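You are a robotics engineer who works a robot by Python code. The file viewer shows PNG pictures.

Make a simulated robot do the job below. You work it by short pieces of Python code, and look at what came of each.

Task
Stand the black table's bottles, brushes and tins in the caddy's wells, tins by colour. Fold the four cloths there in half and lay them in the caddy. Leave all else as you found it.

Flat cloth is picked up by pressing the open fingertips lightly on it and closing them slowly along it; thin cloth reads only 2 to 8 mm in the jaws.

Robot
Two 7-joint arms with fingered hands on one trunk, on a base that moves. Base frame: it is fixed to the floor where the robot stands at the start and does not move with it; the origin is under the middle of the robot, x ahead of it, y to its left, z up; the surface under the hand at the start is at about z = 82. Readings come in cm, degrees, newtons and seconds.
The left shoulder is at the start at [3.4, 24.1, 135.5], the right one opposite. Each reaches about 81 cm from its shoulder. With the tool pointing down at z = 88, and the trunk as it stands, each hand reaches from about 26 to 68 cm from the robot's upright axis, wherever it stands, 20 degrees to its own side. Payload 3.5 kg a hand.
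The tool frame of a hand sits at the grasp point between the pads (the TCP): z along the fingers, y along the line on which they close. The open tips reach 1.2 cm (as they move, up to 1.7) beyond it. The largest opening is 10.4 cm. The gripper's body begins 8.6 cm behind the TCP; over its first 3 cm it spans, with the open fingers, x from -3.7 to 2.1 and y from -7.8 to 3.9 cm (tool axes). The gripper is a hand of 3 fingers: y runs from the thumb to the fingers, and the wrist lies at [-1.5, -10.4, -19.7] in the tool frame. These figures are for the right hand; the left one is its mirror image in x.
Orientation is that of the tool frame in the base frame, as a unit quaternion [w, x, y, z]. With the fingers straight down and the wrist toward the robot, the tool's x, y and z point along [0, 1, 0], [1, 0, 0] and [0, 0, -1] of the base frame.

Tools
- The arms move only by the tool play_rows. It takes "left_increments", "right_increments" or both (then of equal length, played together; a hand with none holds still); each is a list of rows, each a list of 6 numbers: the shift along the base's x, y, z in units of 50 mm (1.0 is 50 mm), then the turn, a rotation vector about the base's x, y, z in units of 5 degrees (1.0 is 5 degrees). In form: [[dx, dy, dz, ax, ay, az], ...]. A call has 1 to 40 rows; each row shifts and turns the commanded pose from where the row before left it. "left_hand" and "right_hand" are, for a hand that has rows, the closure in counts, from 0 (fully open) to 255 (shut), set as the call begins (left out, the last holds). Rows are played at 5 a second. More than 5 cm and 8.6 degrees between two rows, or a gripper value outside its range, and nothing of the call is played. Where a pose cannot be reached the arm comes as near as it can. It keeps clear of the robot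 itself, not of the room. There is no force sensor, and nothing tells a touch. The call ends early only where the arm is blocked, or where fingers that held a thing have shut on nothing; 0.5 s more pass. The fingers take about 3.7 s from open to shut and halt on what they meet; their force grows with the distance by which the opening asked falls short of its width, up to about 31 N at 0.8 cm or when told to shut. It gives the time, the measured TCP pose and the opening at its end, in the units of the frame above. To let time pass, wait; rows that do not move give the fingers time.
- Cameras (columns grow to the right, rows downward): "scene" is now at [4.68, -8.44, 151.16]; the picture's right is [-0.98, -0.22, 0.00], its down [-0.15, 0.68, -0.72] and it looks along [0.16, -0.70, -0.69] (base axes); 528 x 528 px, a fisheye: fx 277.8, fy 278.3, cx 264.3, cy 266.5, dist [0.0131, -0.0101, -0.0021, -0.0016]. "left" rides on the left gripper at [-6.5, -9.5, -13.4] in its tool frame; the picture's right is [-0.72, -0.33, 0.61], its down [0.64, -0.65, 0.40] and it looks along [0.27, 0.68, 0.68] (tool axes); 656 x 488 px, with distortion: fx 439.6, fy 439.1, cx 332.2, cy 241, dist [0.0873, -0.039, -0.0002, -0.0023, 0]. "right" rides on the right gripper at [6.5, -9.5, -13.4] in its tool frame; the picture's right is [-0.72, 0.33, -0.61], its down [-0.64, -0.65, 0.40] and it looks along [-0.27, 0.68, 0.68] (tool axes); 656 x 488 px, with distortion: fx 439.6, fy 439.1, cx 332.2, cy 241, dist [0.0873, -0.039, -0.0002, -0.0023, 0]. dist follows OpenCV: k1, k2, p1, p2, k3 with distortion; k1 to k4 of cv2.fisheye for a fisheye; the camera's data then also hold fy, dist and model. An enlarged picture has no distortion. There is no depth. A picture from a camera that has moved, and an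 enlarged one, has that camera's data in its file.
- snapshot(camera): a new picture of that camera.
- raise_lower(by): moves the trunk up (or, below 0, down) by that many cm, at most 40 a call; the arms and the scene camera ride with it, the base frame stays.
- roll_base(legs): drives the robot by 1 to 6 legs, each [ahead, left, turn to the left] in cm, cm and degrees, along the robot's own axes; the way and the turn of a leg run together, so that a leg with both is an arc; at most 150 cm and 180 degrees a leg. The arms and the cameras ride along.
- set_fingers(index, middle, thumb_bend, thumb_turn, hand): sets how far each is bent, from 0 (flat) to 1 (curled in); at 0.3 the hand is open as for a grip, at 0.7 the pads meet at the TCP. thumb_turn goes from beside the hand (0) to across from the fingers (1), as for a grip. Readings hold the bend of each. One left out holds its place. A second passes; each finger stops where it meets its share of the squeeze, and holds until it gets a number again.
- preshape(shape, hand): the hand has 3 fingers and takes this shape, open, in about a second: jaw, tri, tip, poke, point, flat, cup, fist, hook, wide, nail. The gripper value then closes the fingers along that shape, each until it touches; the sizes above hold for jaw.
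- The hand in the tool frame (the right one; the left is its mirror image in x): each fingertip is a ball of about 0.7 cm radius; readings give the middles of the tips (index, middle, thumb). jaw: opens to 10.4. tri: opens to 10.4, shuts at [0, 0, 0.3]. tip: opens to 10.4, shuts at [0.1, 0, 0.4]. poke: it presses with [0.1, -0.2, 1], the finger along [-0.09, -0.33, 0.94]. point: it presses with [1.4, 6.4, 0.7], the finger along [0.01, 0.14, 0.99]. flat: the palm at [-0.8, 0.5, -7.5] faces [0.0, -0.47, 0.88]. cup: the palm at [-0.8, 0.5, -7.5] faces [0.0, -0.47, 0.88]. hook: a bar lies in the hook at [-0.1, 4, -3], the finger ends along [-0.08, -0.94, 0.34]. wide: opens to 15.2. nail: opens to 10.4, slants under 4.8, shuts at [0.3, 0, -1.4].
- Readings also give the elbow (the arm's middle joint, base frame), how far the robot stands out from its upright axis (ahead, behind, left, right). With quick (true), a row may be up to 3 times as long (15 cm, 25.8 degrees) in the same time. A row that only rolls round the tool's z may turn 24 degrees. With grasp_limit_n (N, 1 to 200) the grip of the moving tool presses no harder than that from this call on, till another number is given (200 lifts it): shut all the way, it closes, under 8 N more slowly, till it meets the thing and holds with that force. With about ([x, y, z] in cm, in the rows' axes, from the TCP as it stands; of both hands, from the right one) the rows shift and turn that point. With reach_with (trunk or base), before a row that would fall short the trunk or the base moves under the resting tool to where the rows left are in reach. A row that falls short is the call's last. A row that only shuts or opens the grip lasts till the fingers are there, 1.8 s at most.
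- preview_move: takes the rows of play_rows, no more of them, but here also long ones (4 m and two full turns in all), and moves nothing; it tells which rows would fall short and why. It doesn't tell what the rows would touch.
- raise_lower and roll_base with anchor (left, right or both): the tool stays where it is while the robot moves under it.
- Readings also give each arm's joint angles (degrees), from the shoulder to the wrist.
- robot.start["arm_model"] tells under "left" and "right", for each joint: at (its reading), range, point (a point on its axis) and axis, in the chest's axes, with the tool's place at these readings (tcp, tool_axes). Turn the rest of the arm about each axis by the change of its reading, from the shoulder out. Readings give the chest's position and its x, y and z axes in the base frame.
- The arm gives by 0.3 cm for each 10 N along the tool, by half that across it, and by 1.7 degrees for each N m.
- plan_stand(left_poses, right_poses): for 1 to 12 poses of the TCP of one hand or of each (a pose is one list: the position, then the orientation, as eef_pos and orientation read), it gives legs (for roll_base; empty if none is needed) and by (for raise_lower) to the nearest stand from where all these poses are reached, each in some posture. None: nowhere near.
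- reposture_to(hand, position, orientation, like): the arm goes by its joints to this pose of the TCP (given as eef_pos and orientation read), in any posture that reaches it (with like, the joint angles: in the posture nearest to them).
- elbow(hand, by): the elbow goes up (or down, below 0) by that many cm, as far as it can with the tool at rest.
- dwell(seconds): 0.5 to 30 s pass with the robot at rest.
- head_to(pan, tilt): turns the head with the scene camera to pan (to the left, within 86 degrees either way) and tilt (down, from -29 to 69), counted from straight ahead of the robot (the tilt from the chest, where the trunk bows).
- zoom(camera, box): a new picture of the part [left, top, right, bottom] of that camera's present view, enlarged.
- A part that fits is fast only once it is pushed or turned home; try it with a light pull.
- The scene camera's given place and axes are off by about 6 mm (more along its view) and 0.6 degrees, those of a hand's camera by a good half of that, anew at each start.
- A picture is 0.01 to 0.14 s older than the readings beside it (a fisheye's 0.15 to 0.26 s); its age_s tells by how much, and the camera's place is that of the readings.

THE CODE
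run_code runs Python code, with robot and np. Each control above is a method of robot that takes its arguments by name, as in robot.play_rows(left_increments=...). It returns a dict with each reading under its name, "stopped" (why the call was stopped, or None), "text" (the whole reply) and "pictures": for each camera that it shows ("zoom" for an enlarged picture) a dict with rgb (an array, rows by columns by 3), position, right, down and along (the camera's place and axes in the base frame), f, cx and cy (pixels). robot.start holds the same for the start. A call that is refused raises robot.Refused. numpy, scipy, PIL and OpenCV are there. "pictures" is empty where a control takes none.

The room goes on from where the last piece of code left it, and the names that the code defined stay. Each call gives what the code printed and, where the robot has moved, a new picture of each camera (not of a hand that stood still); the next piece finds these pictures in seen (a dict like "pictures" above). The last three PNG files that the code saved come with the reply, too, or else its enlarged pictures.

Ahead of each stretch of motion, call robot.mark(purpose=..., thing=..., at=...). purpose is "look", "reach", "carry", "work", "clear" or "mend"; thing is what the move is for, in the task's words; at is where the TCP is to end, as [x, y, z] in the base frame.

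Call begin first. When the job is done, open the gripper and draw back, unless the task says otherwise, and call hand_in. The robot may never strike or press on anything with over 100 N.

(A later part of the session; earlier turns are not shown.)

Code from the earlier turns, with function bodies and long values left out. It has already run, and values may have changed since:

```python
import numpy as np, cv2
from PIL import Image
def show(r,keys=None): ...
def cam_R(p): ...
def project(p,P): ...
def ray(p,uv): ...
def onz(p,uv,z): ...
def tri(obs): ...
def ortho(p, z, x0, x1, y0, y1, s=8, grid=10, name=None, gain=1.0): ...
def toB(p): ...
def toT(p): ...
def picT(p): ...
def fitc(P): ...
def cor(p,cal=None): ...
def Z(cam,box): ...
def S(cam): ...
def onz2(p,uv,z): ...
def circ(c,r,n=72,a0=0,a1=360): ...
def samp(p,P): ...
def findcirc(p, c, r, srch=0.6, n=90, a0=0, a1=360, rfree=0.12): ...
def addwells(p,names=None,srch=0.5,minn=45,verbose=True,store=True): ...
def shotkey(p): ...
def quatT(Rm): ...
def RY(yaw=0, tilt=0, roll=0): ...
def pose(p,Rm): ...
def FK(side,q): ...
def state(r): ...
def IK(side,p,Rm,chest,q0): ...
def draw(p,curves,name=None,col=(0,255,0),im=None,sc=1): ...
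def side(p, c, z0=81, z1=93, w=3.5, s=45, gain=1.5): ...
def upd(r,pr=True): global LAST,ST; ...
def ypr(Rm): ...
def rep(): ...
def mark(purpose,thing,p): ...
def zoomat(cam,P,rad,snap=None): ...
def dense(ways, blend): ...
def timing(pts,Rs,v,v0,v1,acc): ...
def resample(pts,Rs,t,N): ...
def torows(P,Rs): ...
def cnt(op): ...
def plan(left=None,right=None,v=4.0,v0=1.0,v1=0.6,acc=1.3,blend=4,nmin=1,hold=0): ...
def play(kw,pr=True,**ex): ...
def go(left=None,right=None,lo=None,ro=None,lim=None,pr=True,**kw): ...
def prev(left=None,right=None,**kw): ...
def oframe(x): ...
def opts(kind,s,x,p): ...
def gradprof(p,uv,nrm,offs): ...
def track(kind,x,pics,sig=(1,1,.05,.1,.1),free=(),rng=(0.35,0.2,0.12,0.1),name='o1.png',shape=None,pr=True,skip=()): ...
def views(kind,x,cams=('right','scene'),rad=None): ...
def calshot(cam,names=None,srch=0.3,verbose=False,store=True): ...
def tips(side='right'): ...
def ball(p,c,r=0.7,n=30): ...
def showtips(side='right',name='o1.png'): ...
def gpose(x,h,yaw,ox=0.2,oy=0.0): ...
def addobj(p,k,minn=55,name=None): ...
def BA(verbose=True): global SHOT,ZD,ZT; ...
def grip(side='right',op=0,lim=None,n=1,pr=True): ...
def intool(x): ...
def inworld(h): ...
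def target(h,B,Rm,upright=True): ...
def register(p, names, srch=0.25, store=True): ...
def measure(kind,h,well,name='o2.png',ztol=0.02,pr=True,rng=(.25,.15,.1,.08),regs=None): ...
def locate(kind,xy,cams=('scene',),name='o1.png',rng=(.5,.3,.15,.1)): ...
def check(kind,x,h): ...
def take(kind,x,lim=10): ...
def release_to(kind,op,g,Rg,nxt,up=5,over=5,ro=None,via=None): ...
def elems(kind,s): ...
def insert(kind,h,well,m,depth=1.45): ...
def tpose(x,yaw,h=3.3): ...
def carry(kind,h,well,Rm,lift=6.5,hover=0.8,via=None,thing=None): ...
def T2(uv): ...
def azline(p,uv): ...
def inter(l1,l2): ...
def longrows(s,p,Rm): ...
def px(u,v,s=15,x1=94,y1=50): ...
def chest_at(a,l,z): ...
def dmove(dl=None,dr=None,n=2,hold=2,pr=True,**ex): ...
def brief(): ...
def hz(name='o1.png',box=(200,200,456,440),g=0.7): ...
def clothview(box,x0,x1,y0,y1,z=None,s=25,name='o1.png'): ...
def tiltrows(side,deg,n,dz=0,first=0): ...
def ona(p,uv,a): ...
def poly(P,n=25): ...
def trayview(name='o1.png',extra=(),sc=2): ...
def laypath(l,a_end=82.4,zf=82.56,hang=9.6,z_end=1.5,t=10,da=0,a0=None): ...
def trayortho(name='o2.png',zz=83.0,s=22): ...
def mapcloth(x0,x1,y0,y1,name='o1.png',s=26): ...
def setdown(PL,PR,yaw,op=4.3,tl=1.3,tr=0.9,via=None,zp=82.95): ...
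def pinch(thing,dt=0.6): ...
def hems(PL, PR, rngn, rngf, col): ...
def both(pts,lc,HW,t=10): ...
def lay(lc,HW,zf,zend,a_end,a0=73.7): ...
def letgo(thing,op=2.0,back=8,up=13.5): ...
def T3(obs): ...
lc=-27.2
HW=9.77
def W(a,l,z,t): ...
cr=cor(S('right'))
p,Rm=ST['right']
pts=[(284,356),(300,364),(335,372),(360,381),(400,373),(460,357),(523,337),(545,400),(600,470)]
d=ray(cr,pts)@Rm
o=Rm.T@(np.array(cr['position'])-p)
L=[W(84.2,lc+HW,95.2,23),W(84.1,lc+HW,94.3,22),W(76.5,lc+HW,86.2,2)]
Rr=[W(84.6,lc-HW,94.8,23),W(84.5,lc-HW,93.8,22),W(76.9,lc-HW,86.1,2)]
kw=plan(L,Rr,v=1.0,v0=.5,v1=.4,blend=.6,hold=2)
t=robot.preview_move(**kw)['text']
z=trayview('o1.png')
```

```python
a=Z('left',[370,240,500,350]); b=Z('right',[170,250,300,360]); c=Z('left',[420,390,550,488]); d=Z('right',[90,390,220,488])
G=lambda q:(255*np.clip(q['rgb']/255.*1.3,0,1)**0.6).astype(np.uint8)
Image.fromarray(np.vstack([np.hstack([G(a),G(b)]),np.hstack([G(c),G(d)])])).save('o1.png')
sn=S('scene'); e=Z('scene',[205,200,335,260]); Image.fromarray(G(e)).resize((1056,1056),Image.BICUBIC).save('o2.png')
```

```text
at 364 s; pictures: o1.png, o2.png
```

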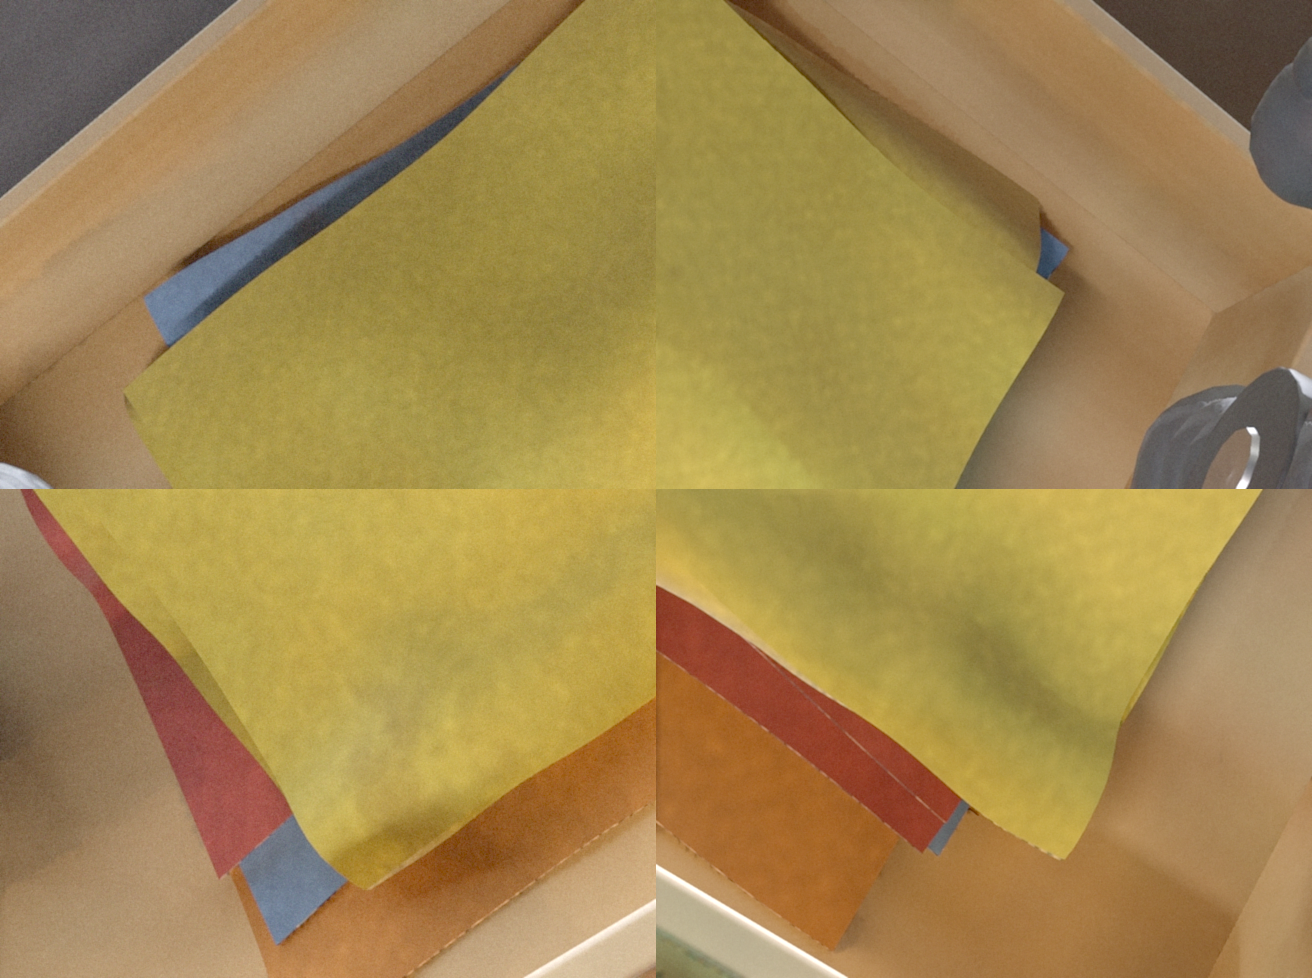

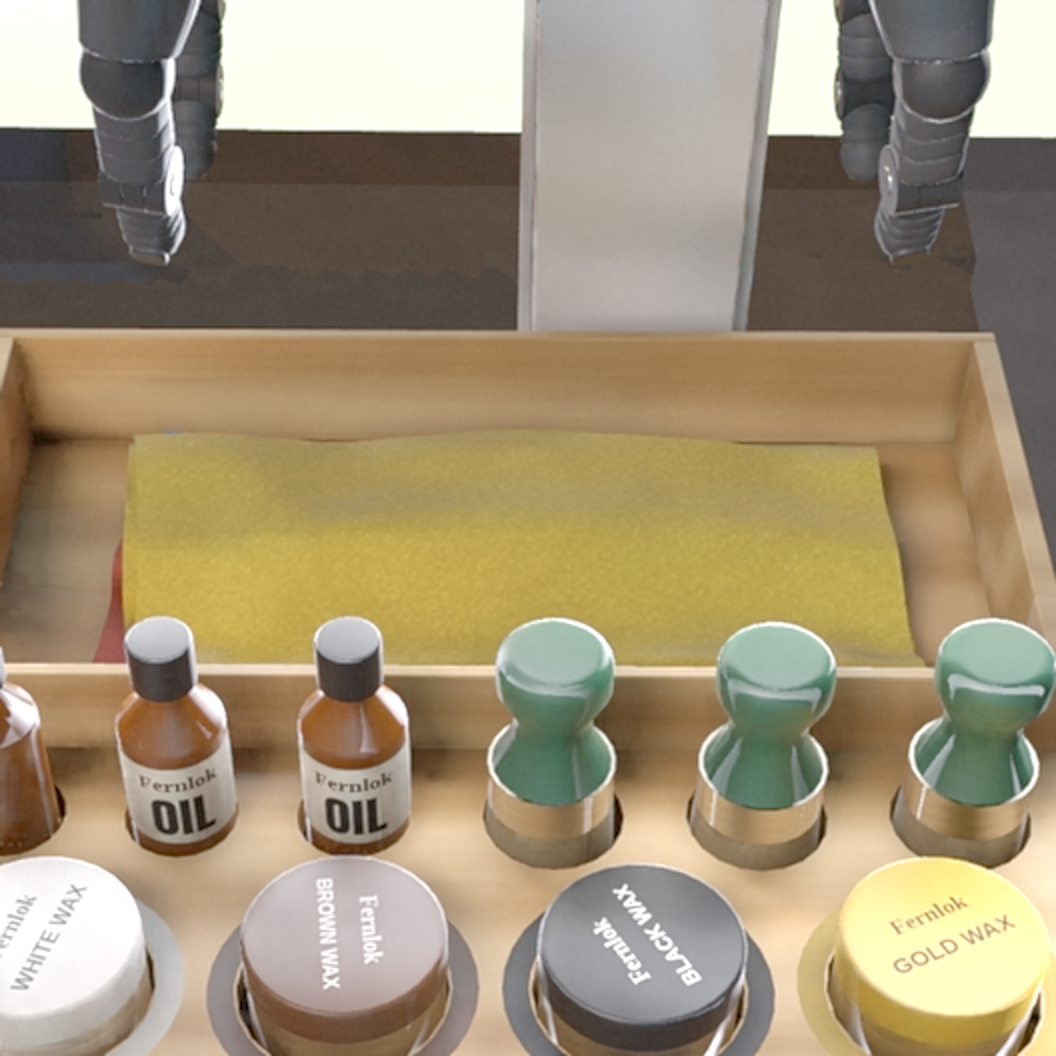

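```python
L=[W(72,-14,104,8),W(58,-6,108,25)]; Rr=[W(72,-40,104,8),W(58,-46,108,25)]
kw=plan(L,Rr,v=2.2,v0=.8,v1=.5,blend=3,nmin=12,hold=3); t=robot.preview_move(**kw)['text']; print(t[:120])
if 'short' not in t:
    mark('clear','caddy',[58,-46,108])
    play(kw,left_hand=0,right_hand=0)
    z=trayview('o1.png')
    sn=S('scene'); Image.fromarray((255*(sn['rgb']/255.)**0.75).astype(np.uint8)).resize((1056,1056),Image.BICUBIC).save('o2.png')
```

```text
every row is in reach
left fingertips at the last pose, as now bent (base frame): [[18.0, -104.2, 108.4], [18.7, -102.6,
t 367.7 stopped: None
  left [ 58.04  -6.   107.97] [-0.5 24.6 -0.1] open 9.62 elbow [ 38.  16. 103.] [60.6, 39.4, -30.4, 143.7, 28.5, -109.0, 51.9]
  right [ 58.1  -46.   107.95] [-0.7 25.   0.3] open 9.55 elbow [ 38. -69. 103.] [61.5, 41.0, -32.0, 144.0, 28.5, -108.6, 54.2]
  chest [ 15.57 -25.89 116.26] pitch 9.5 base [  9.8 -25.6] -20.5 out [55.0, 24.0, 50.0, 50.0]
at 369 s; pictures: scene, right, left, o1.png, o2.png
```

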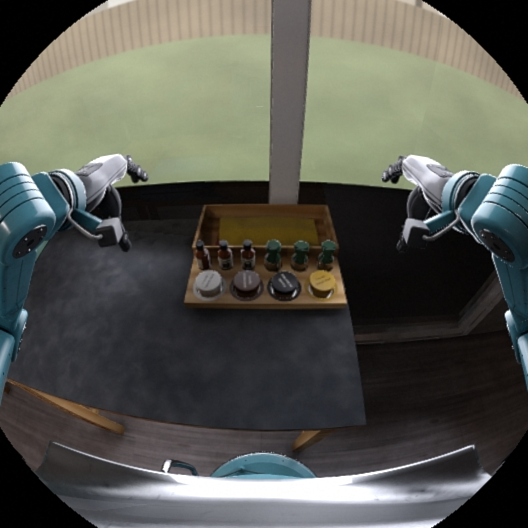

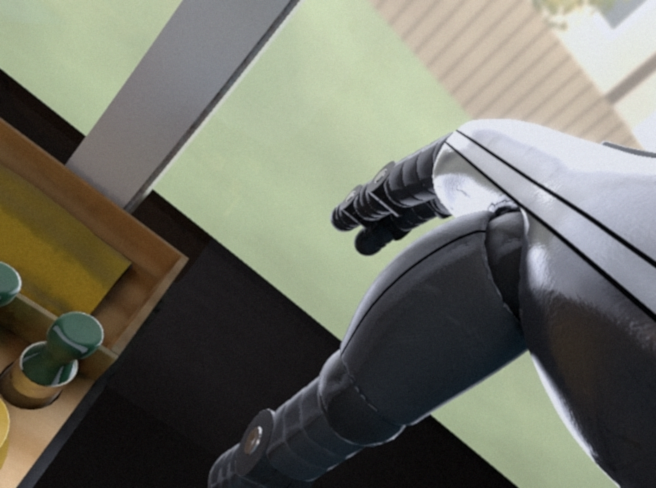

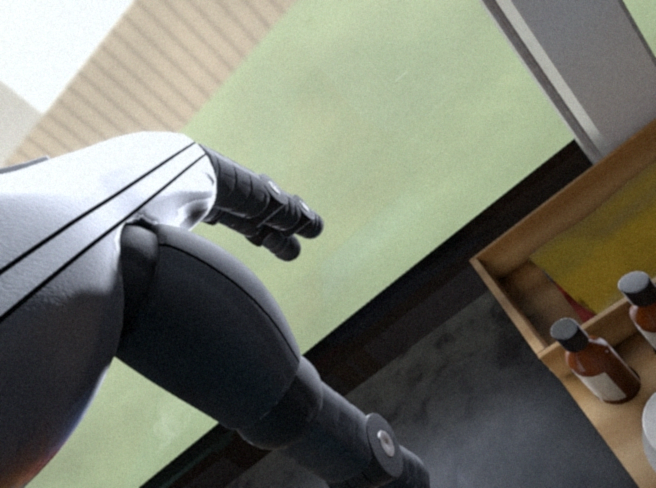

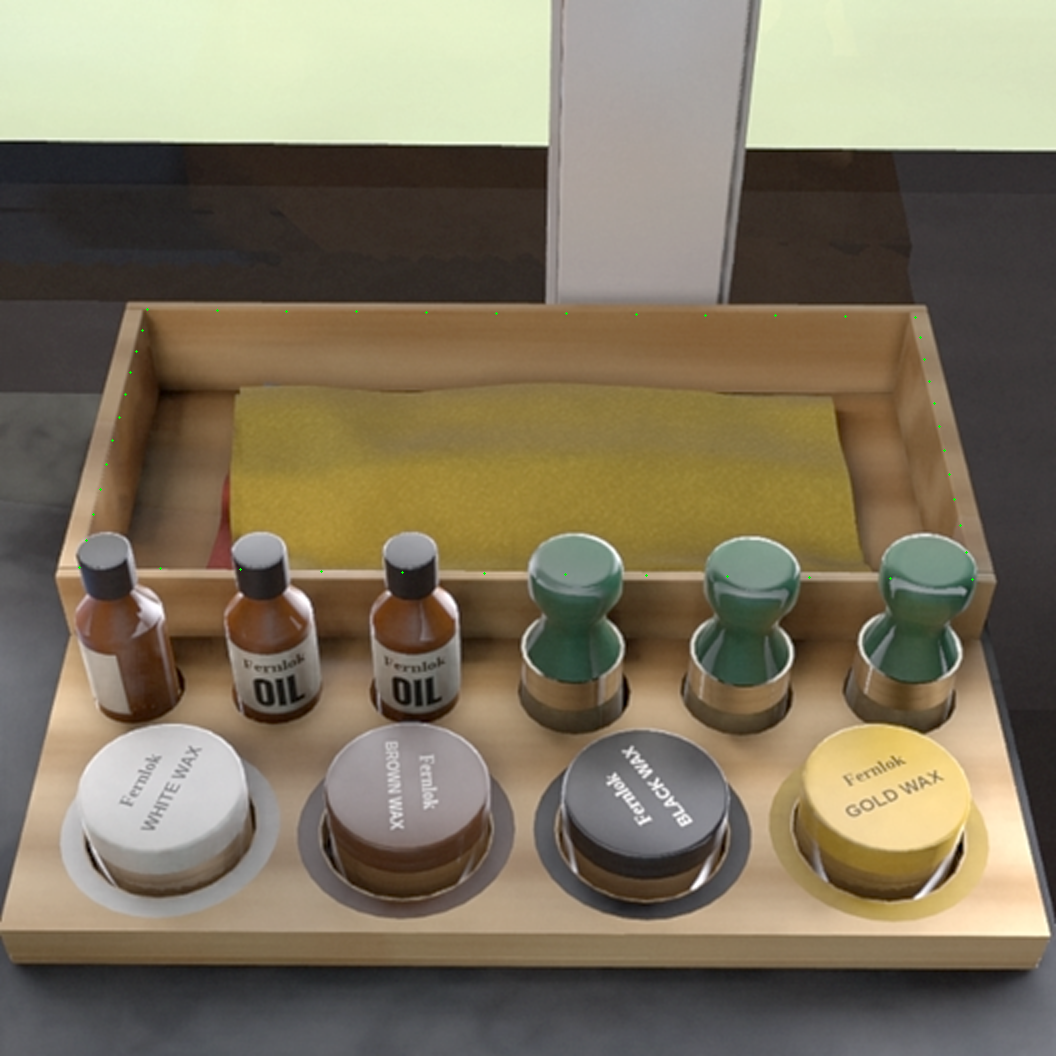

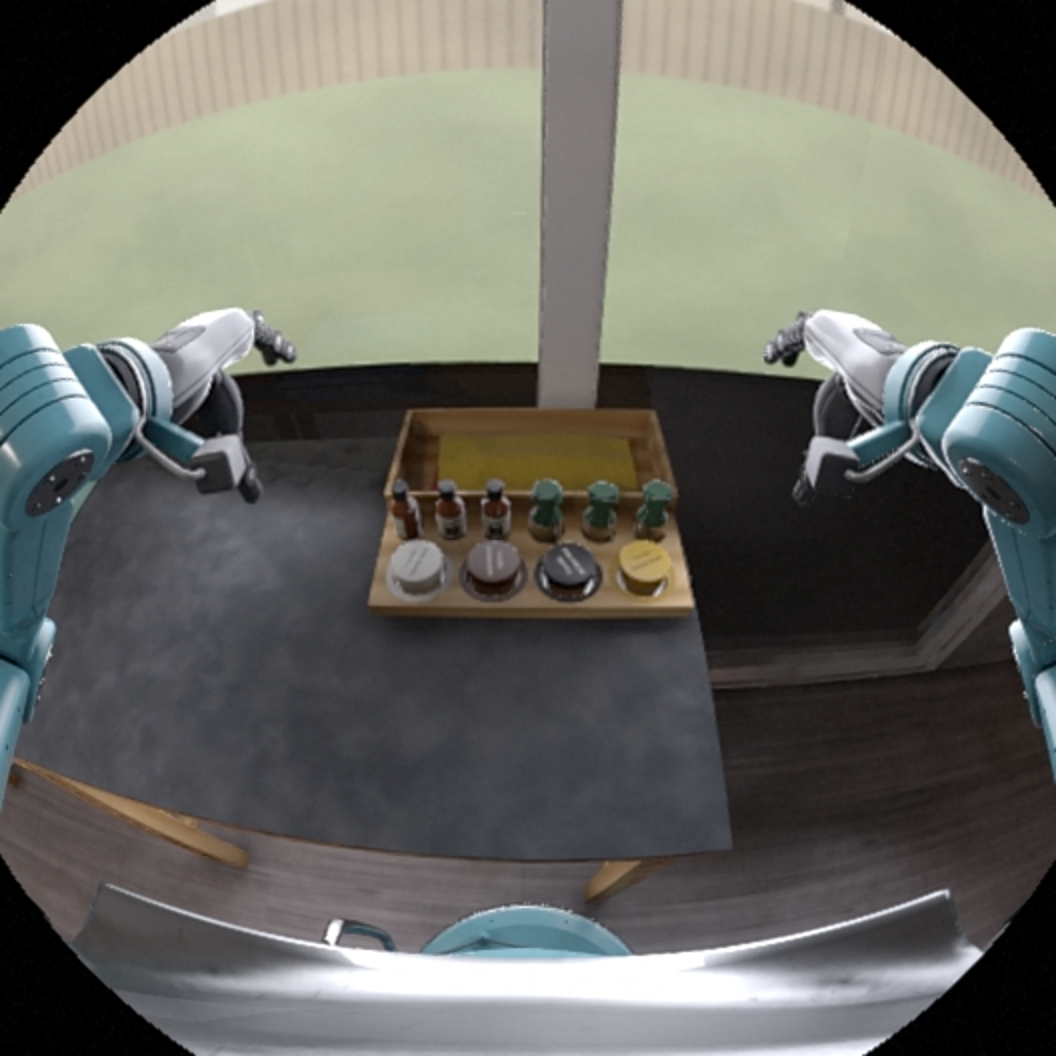

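Request:
hand_in()

```text
Handed in.
```

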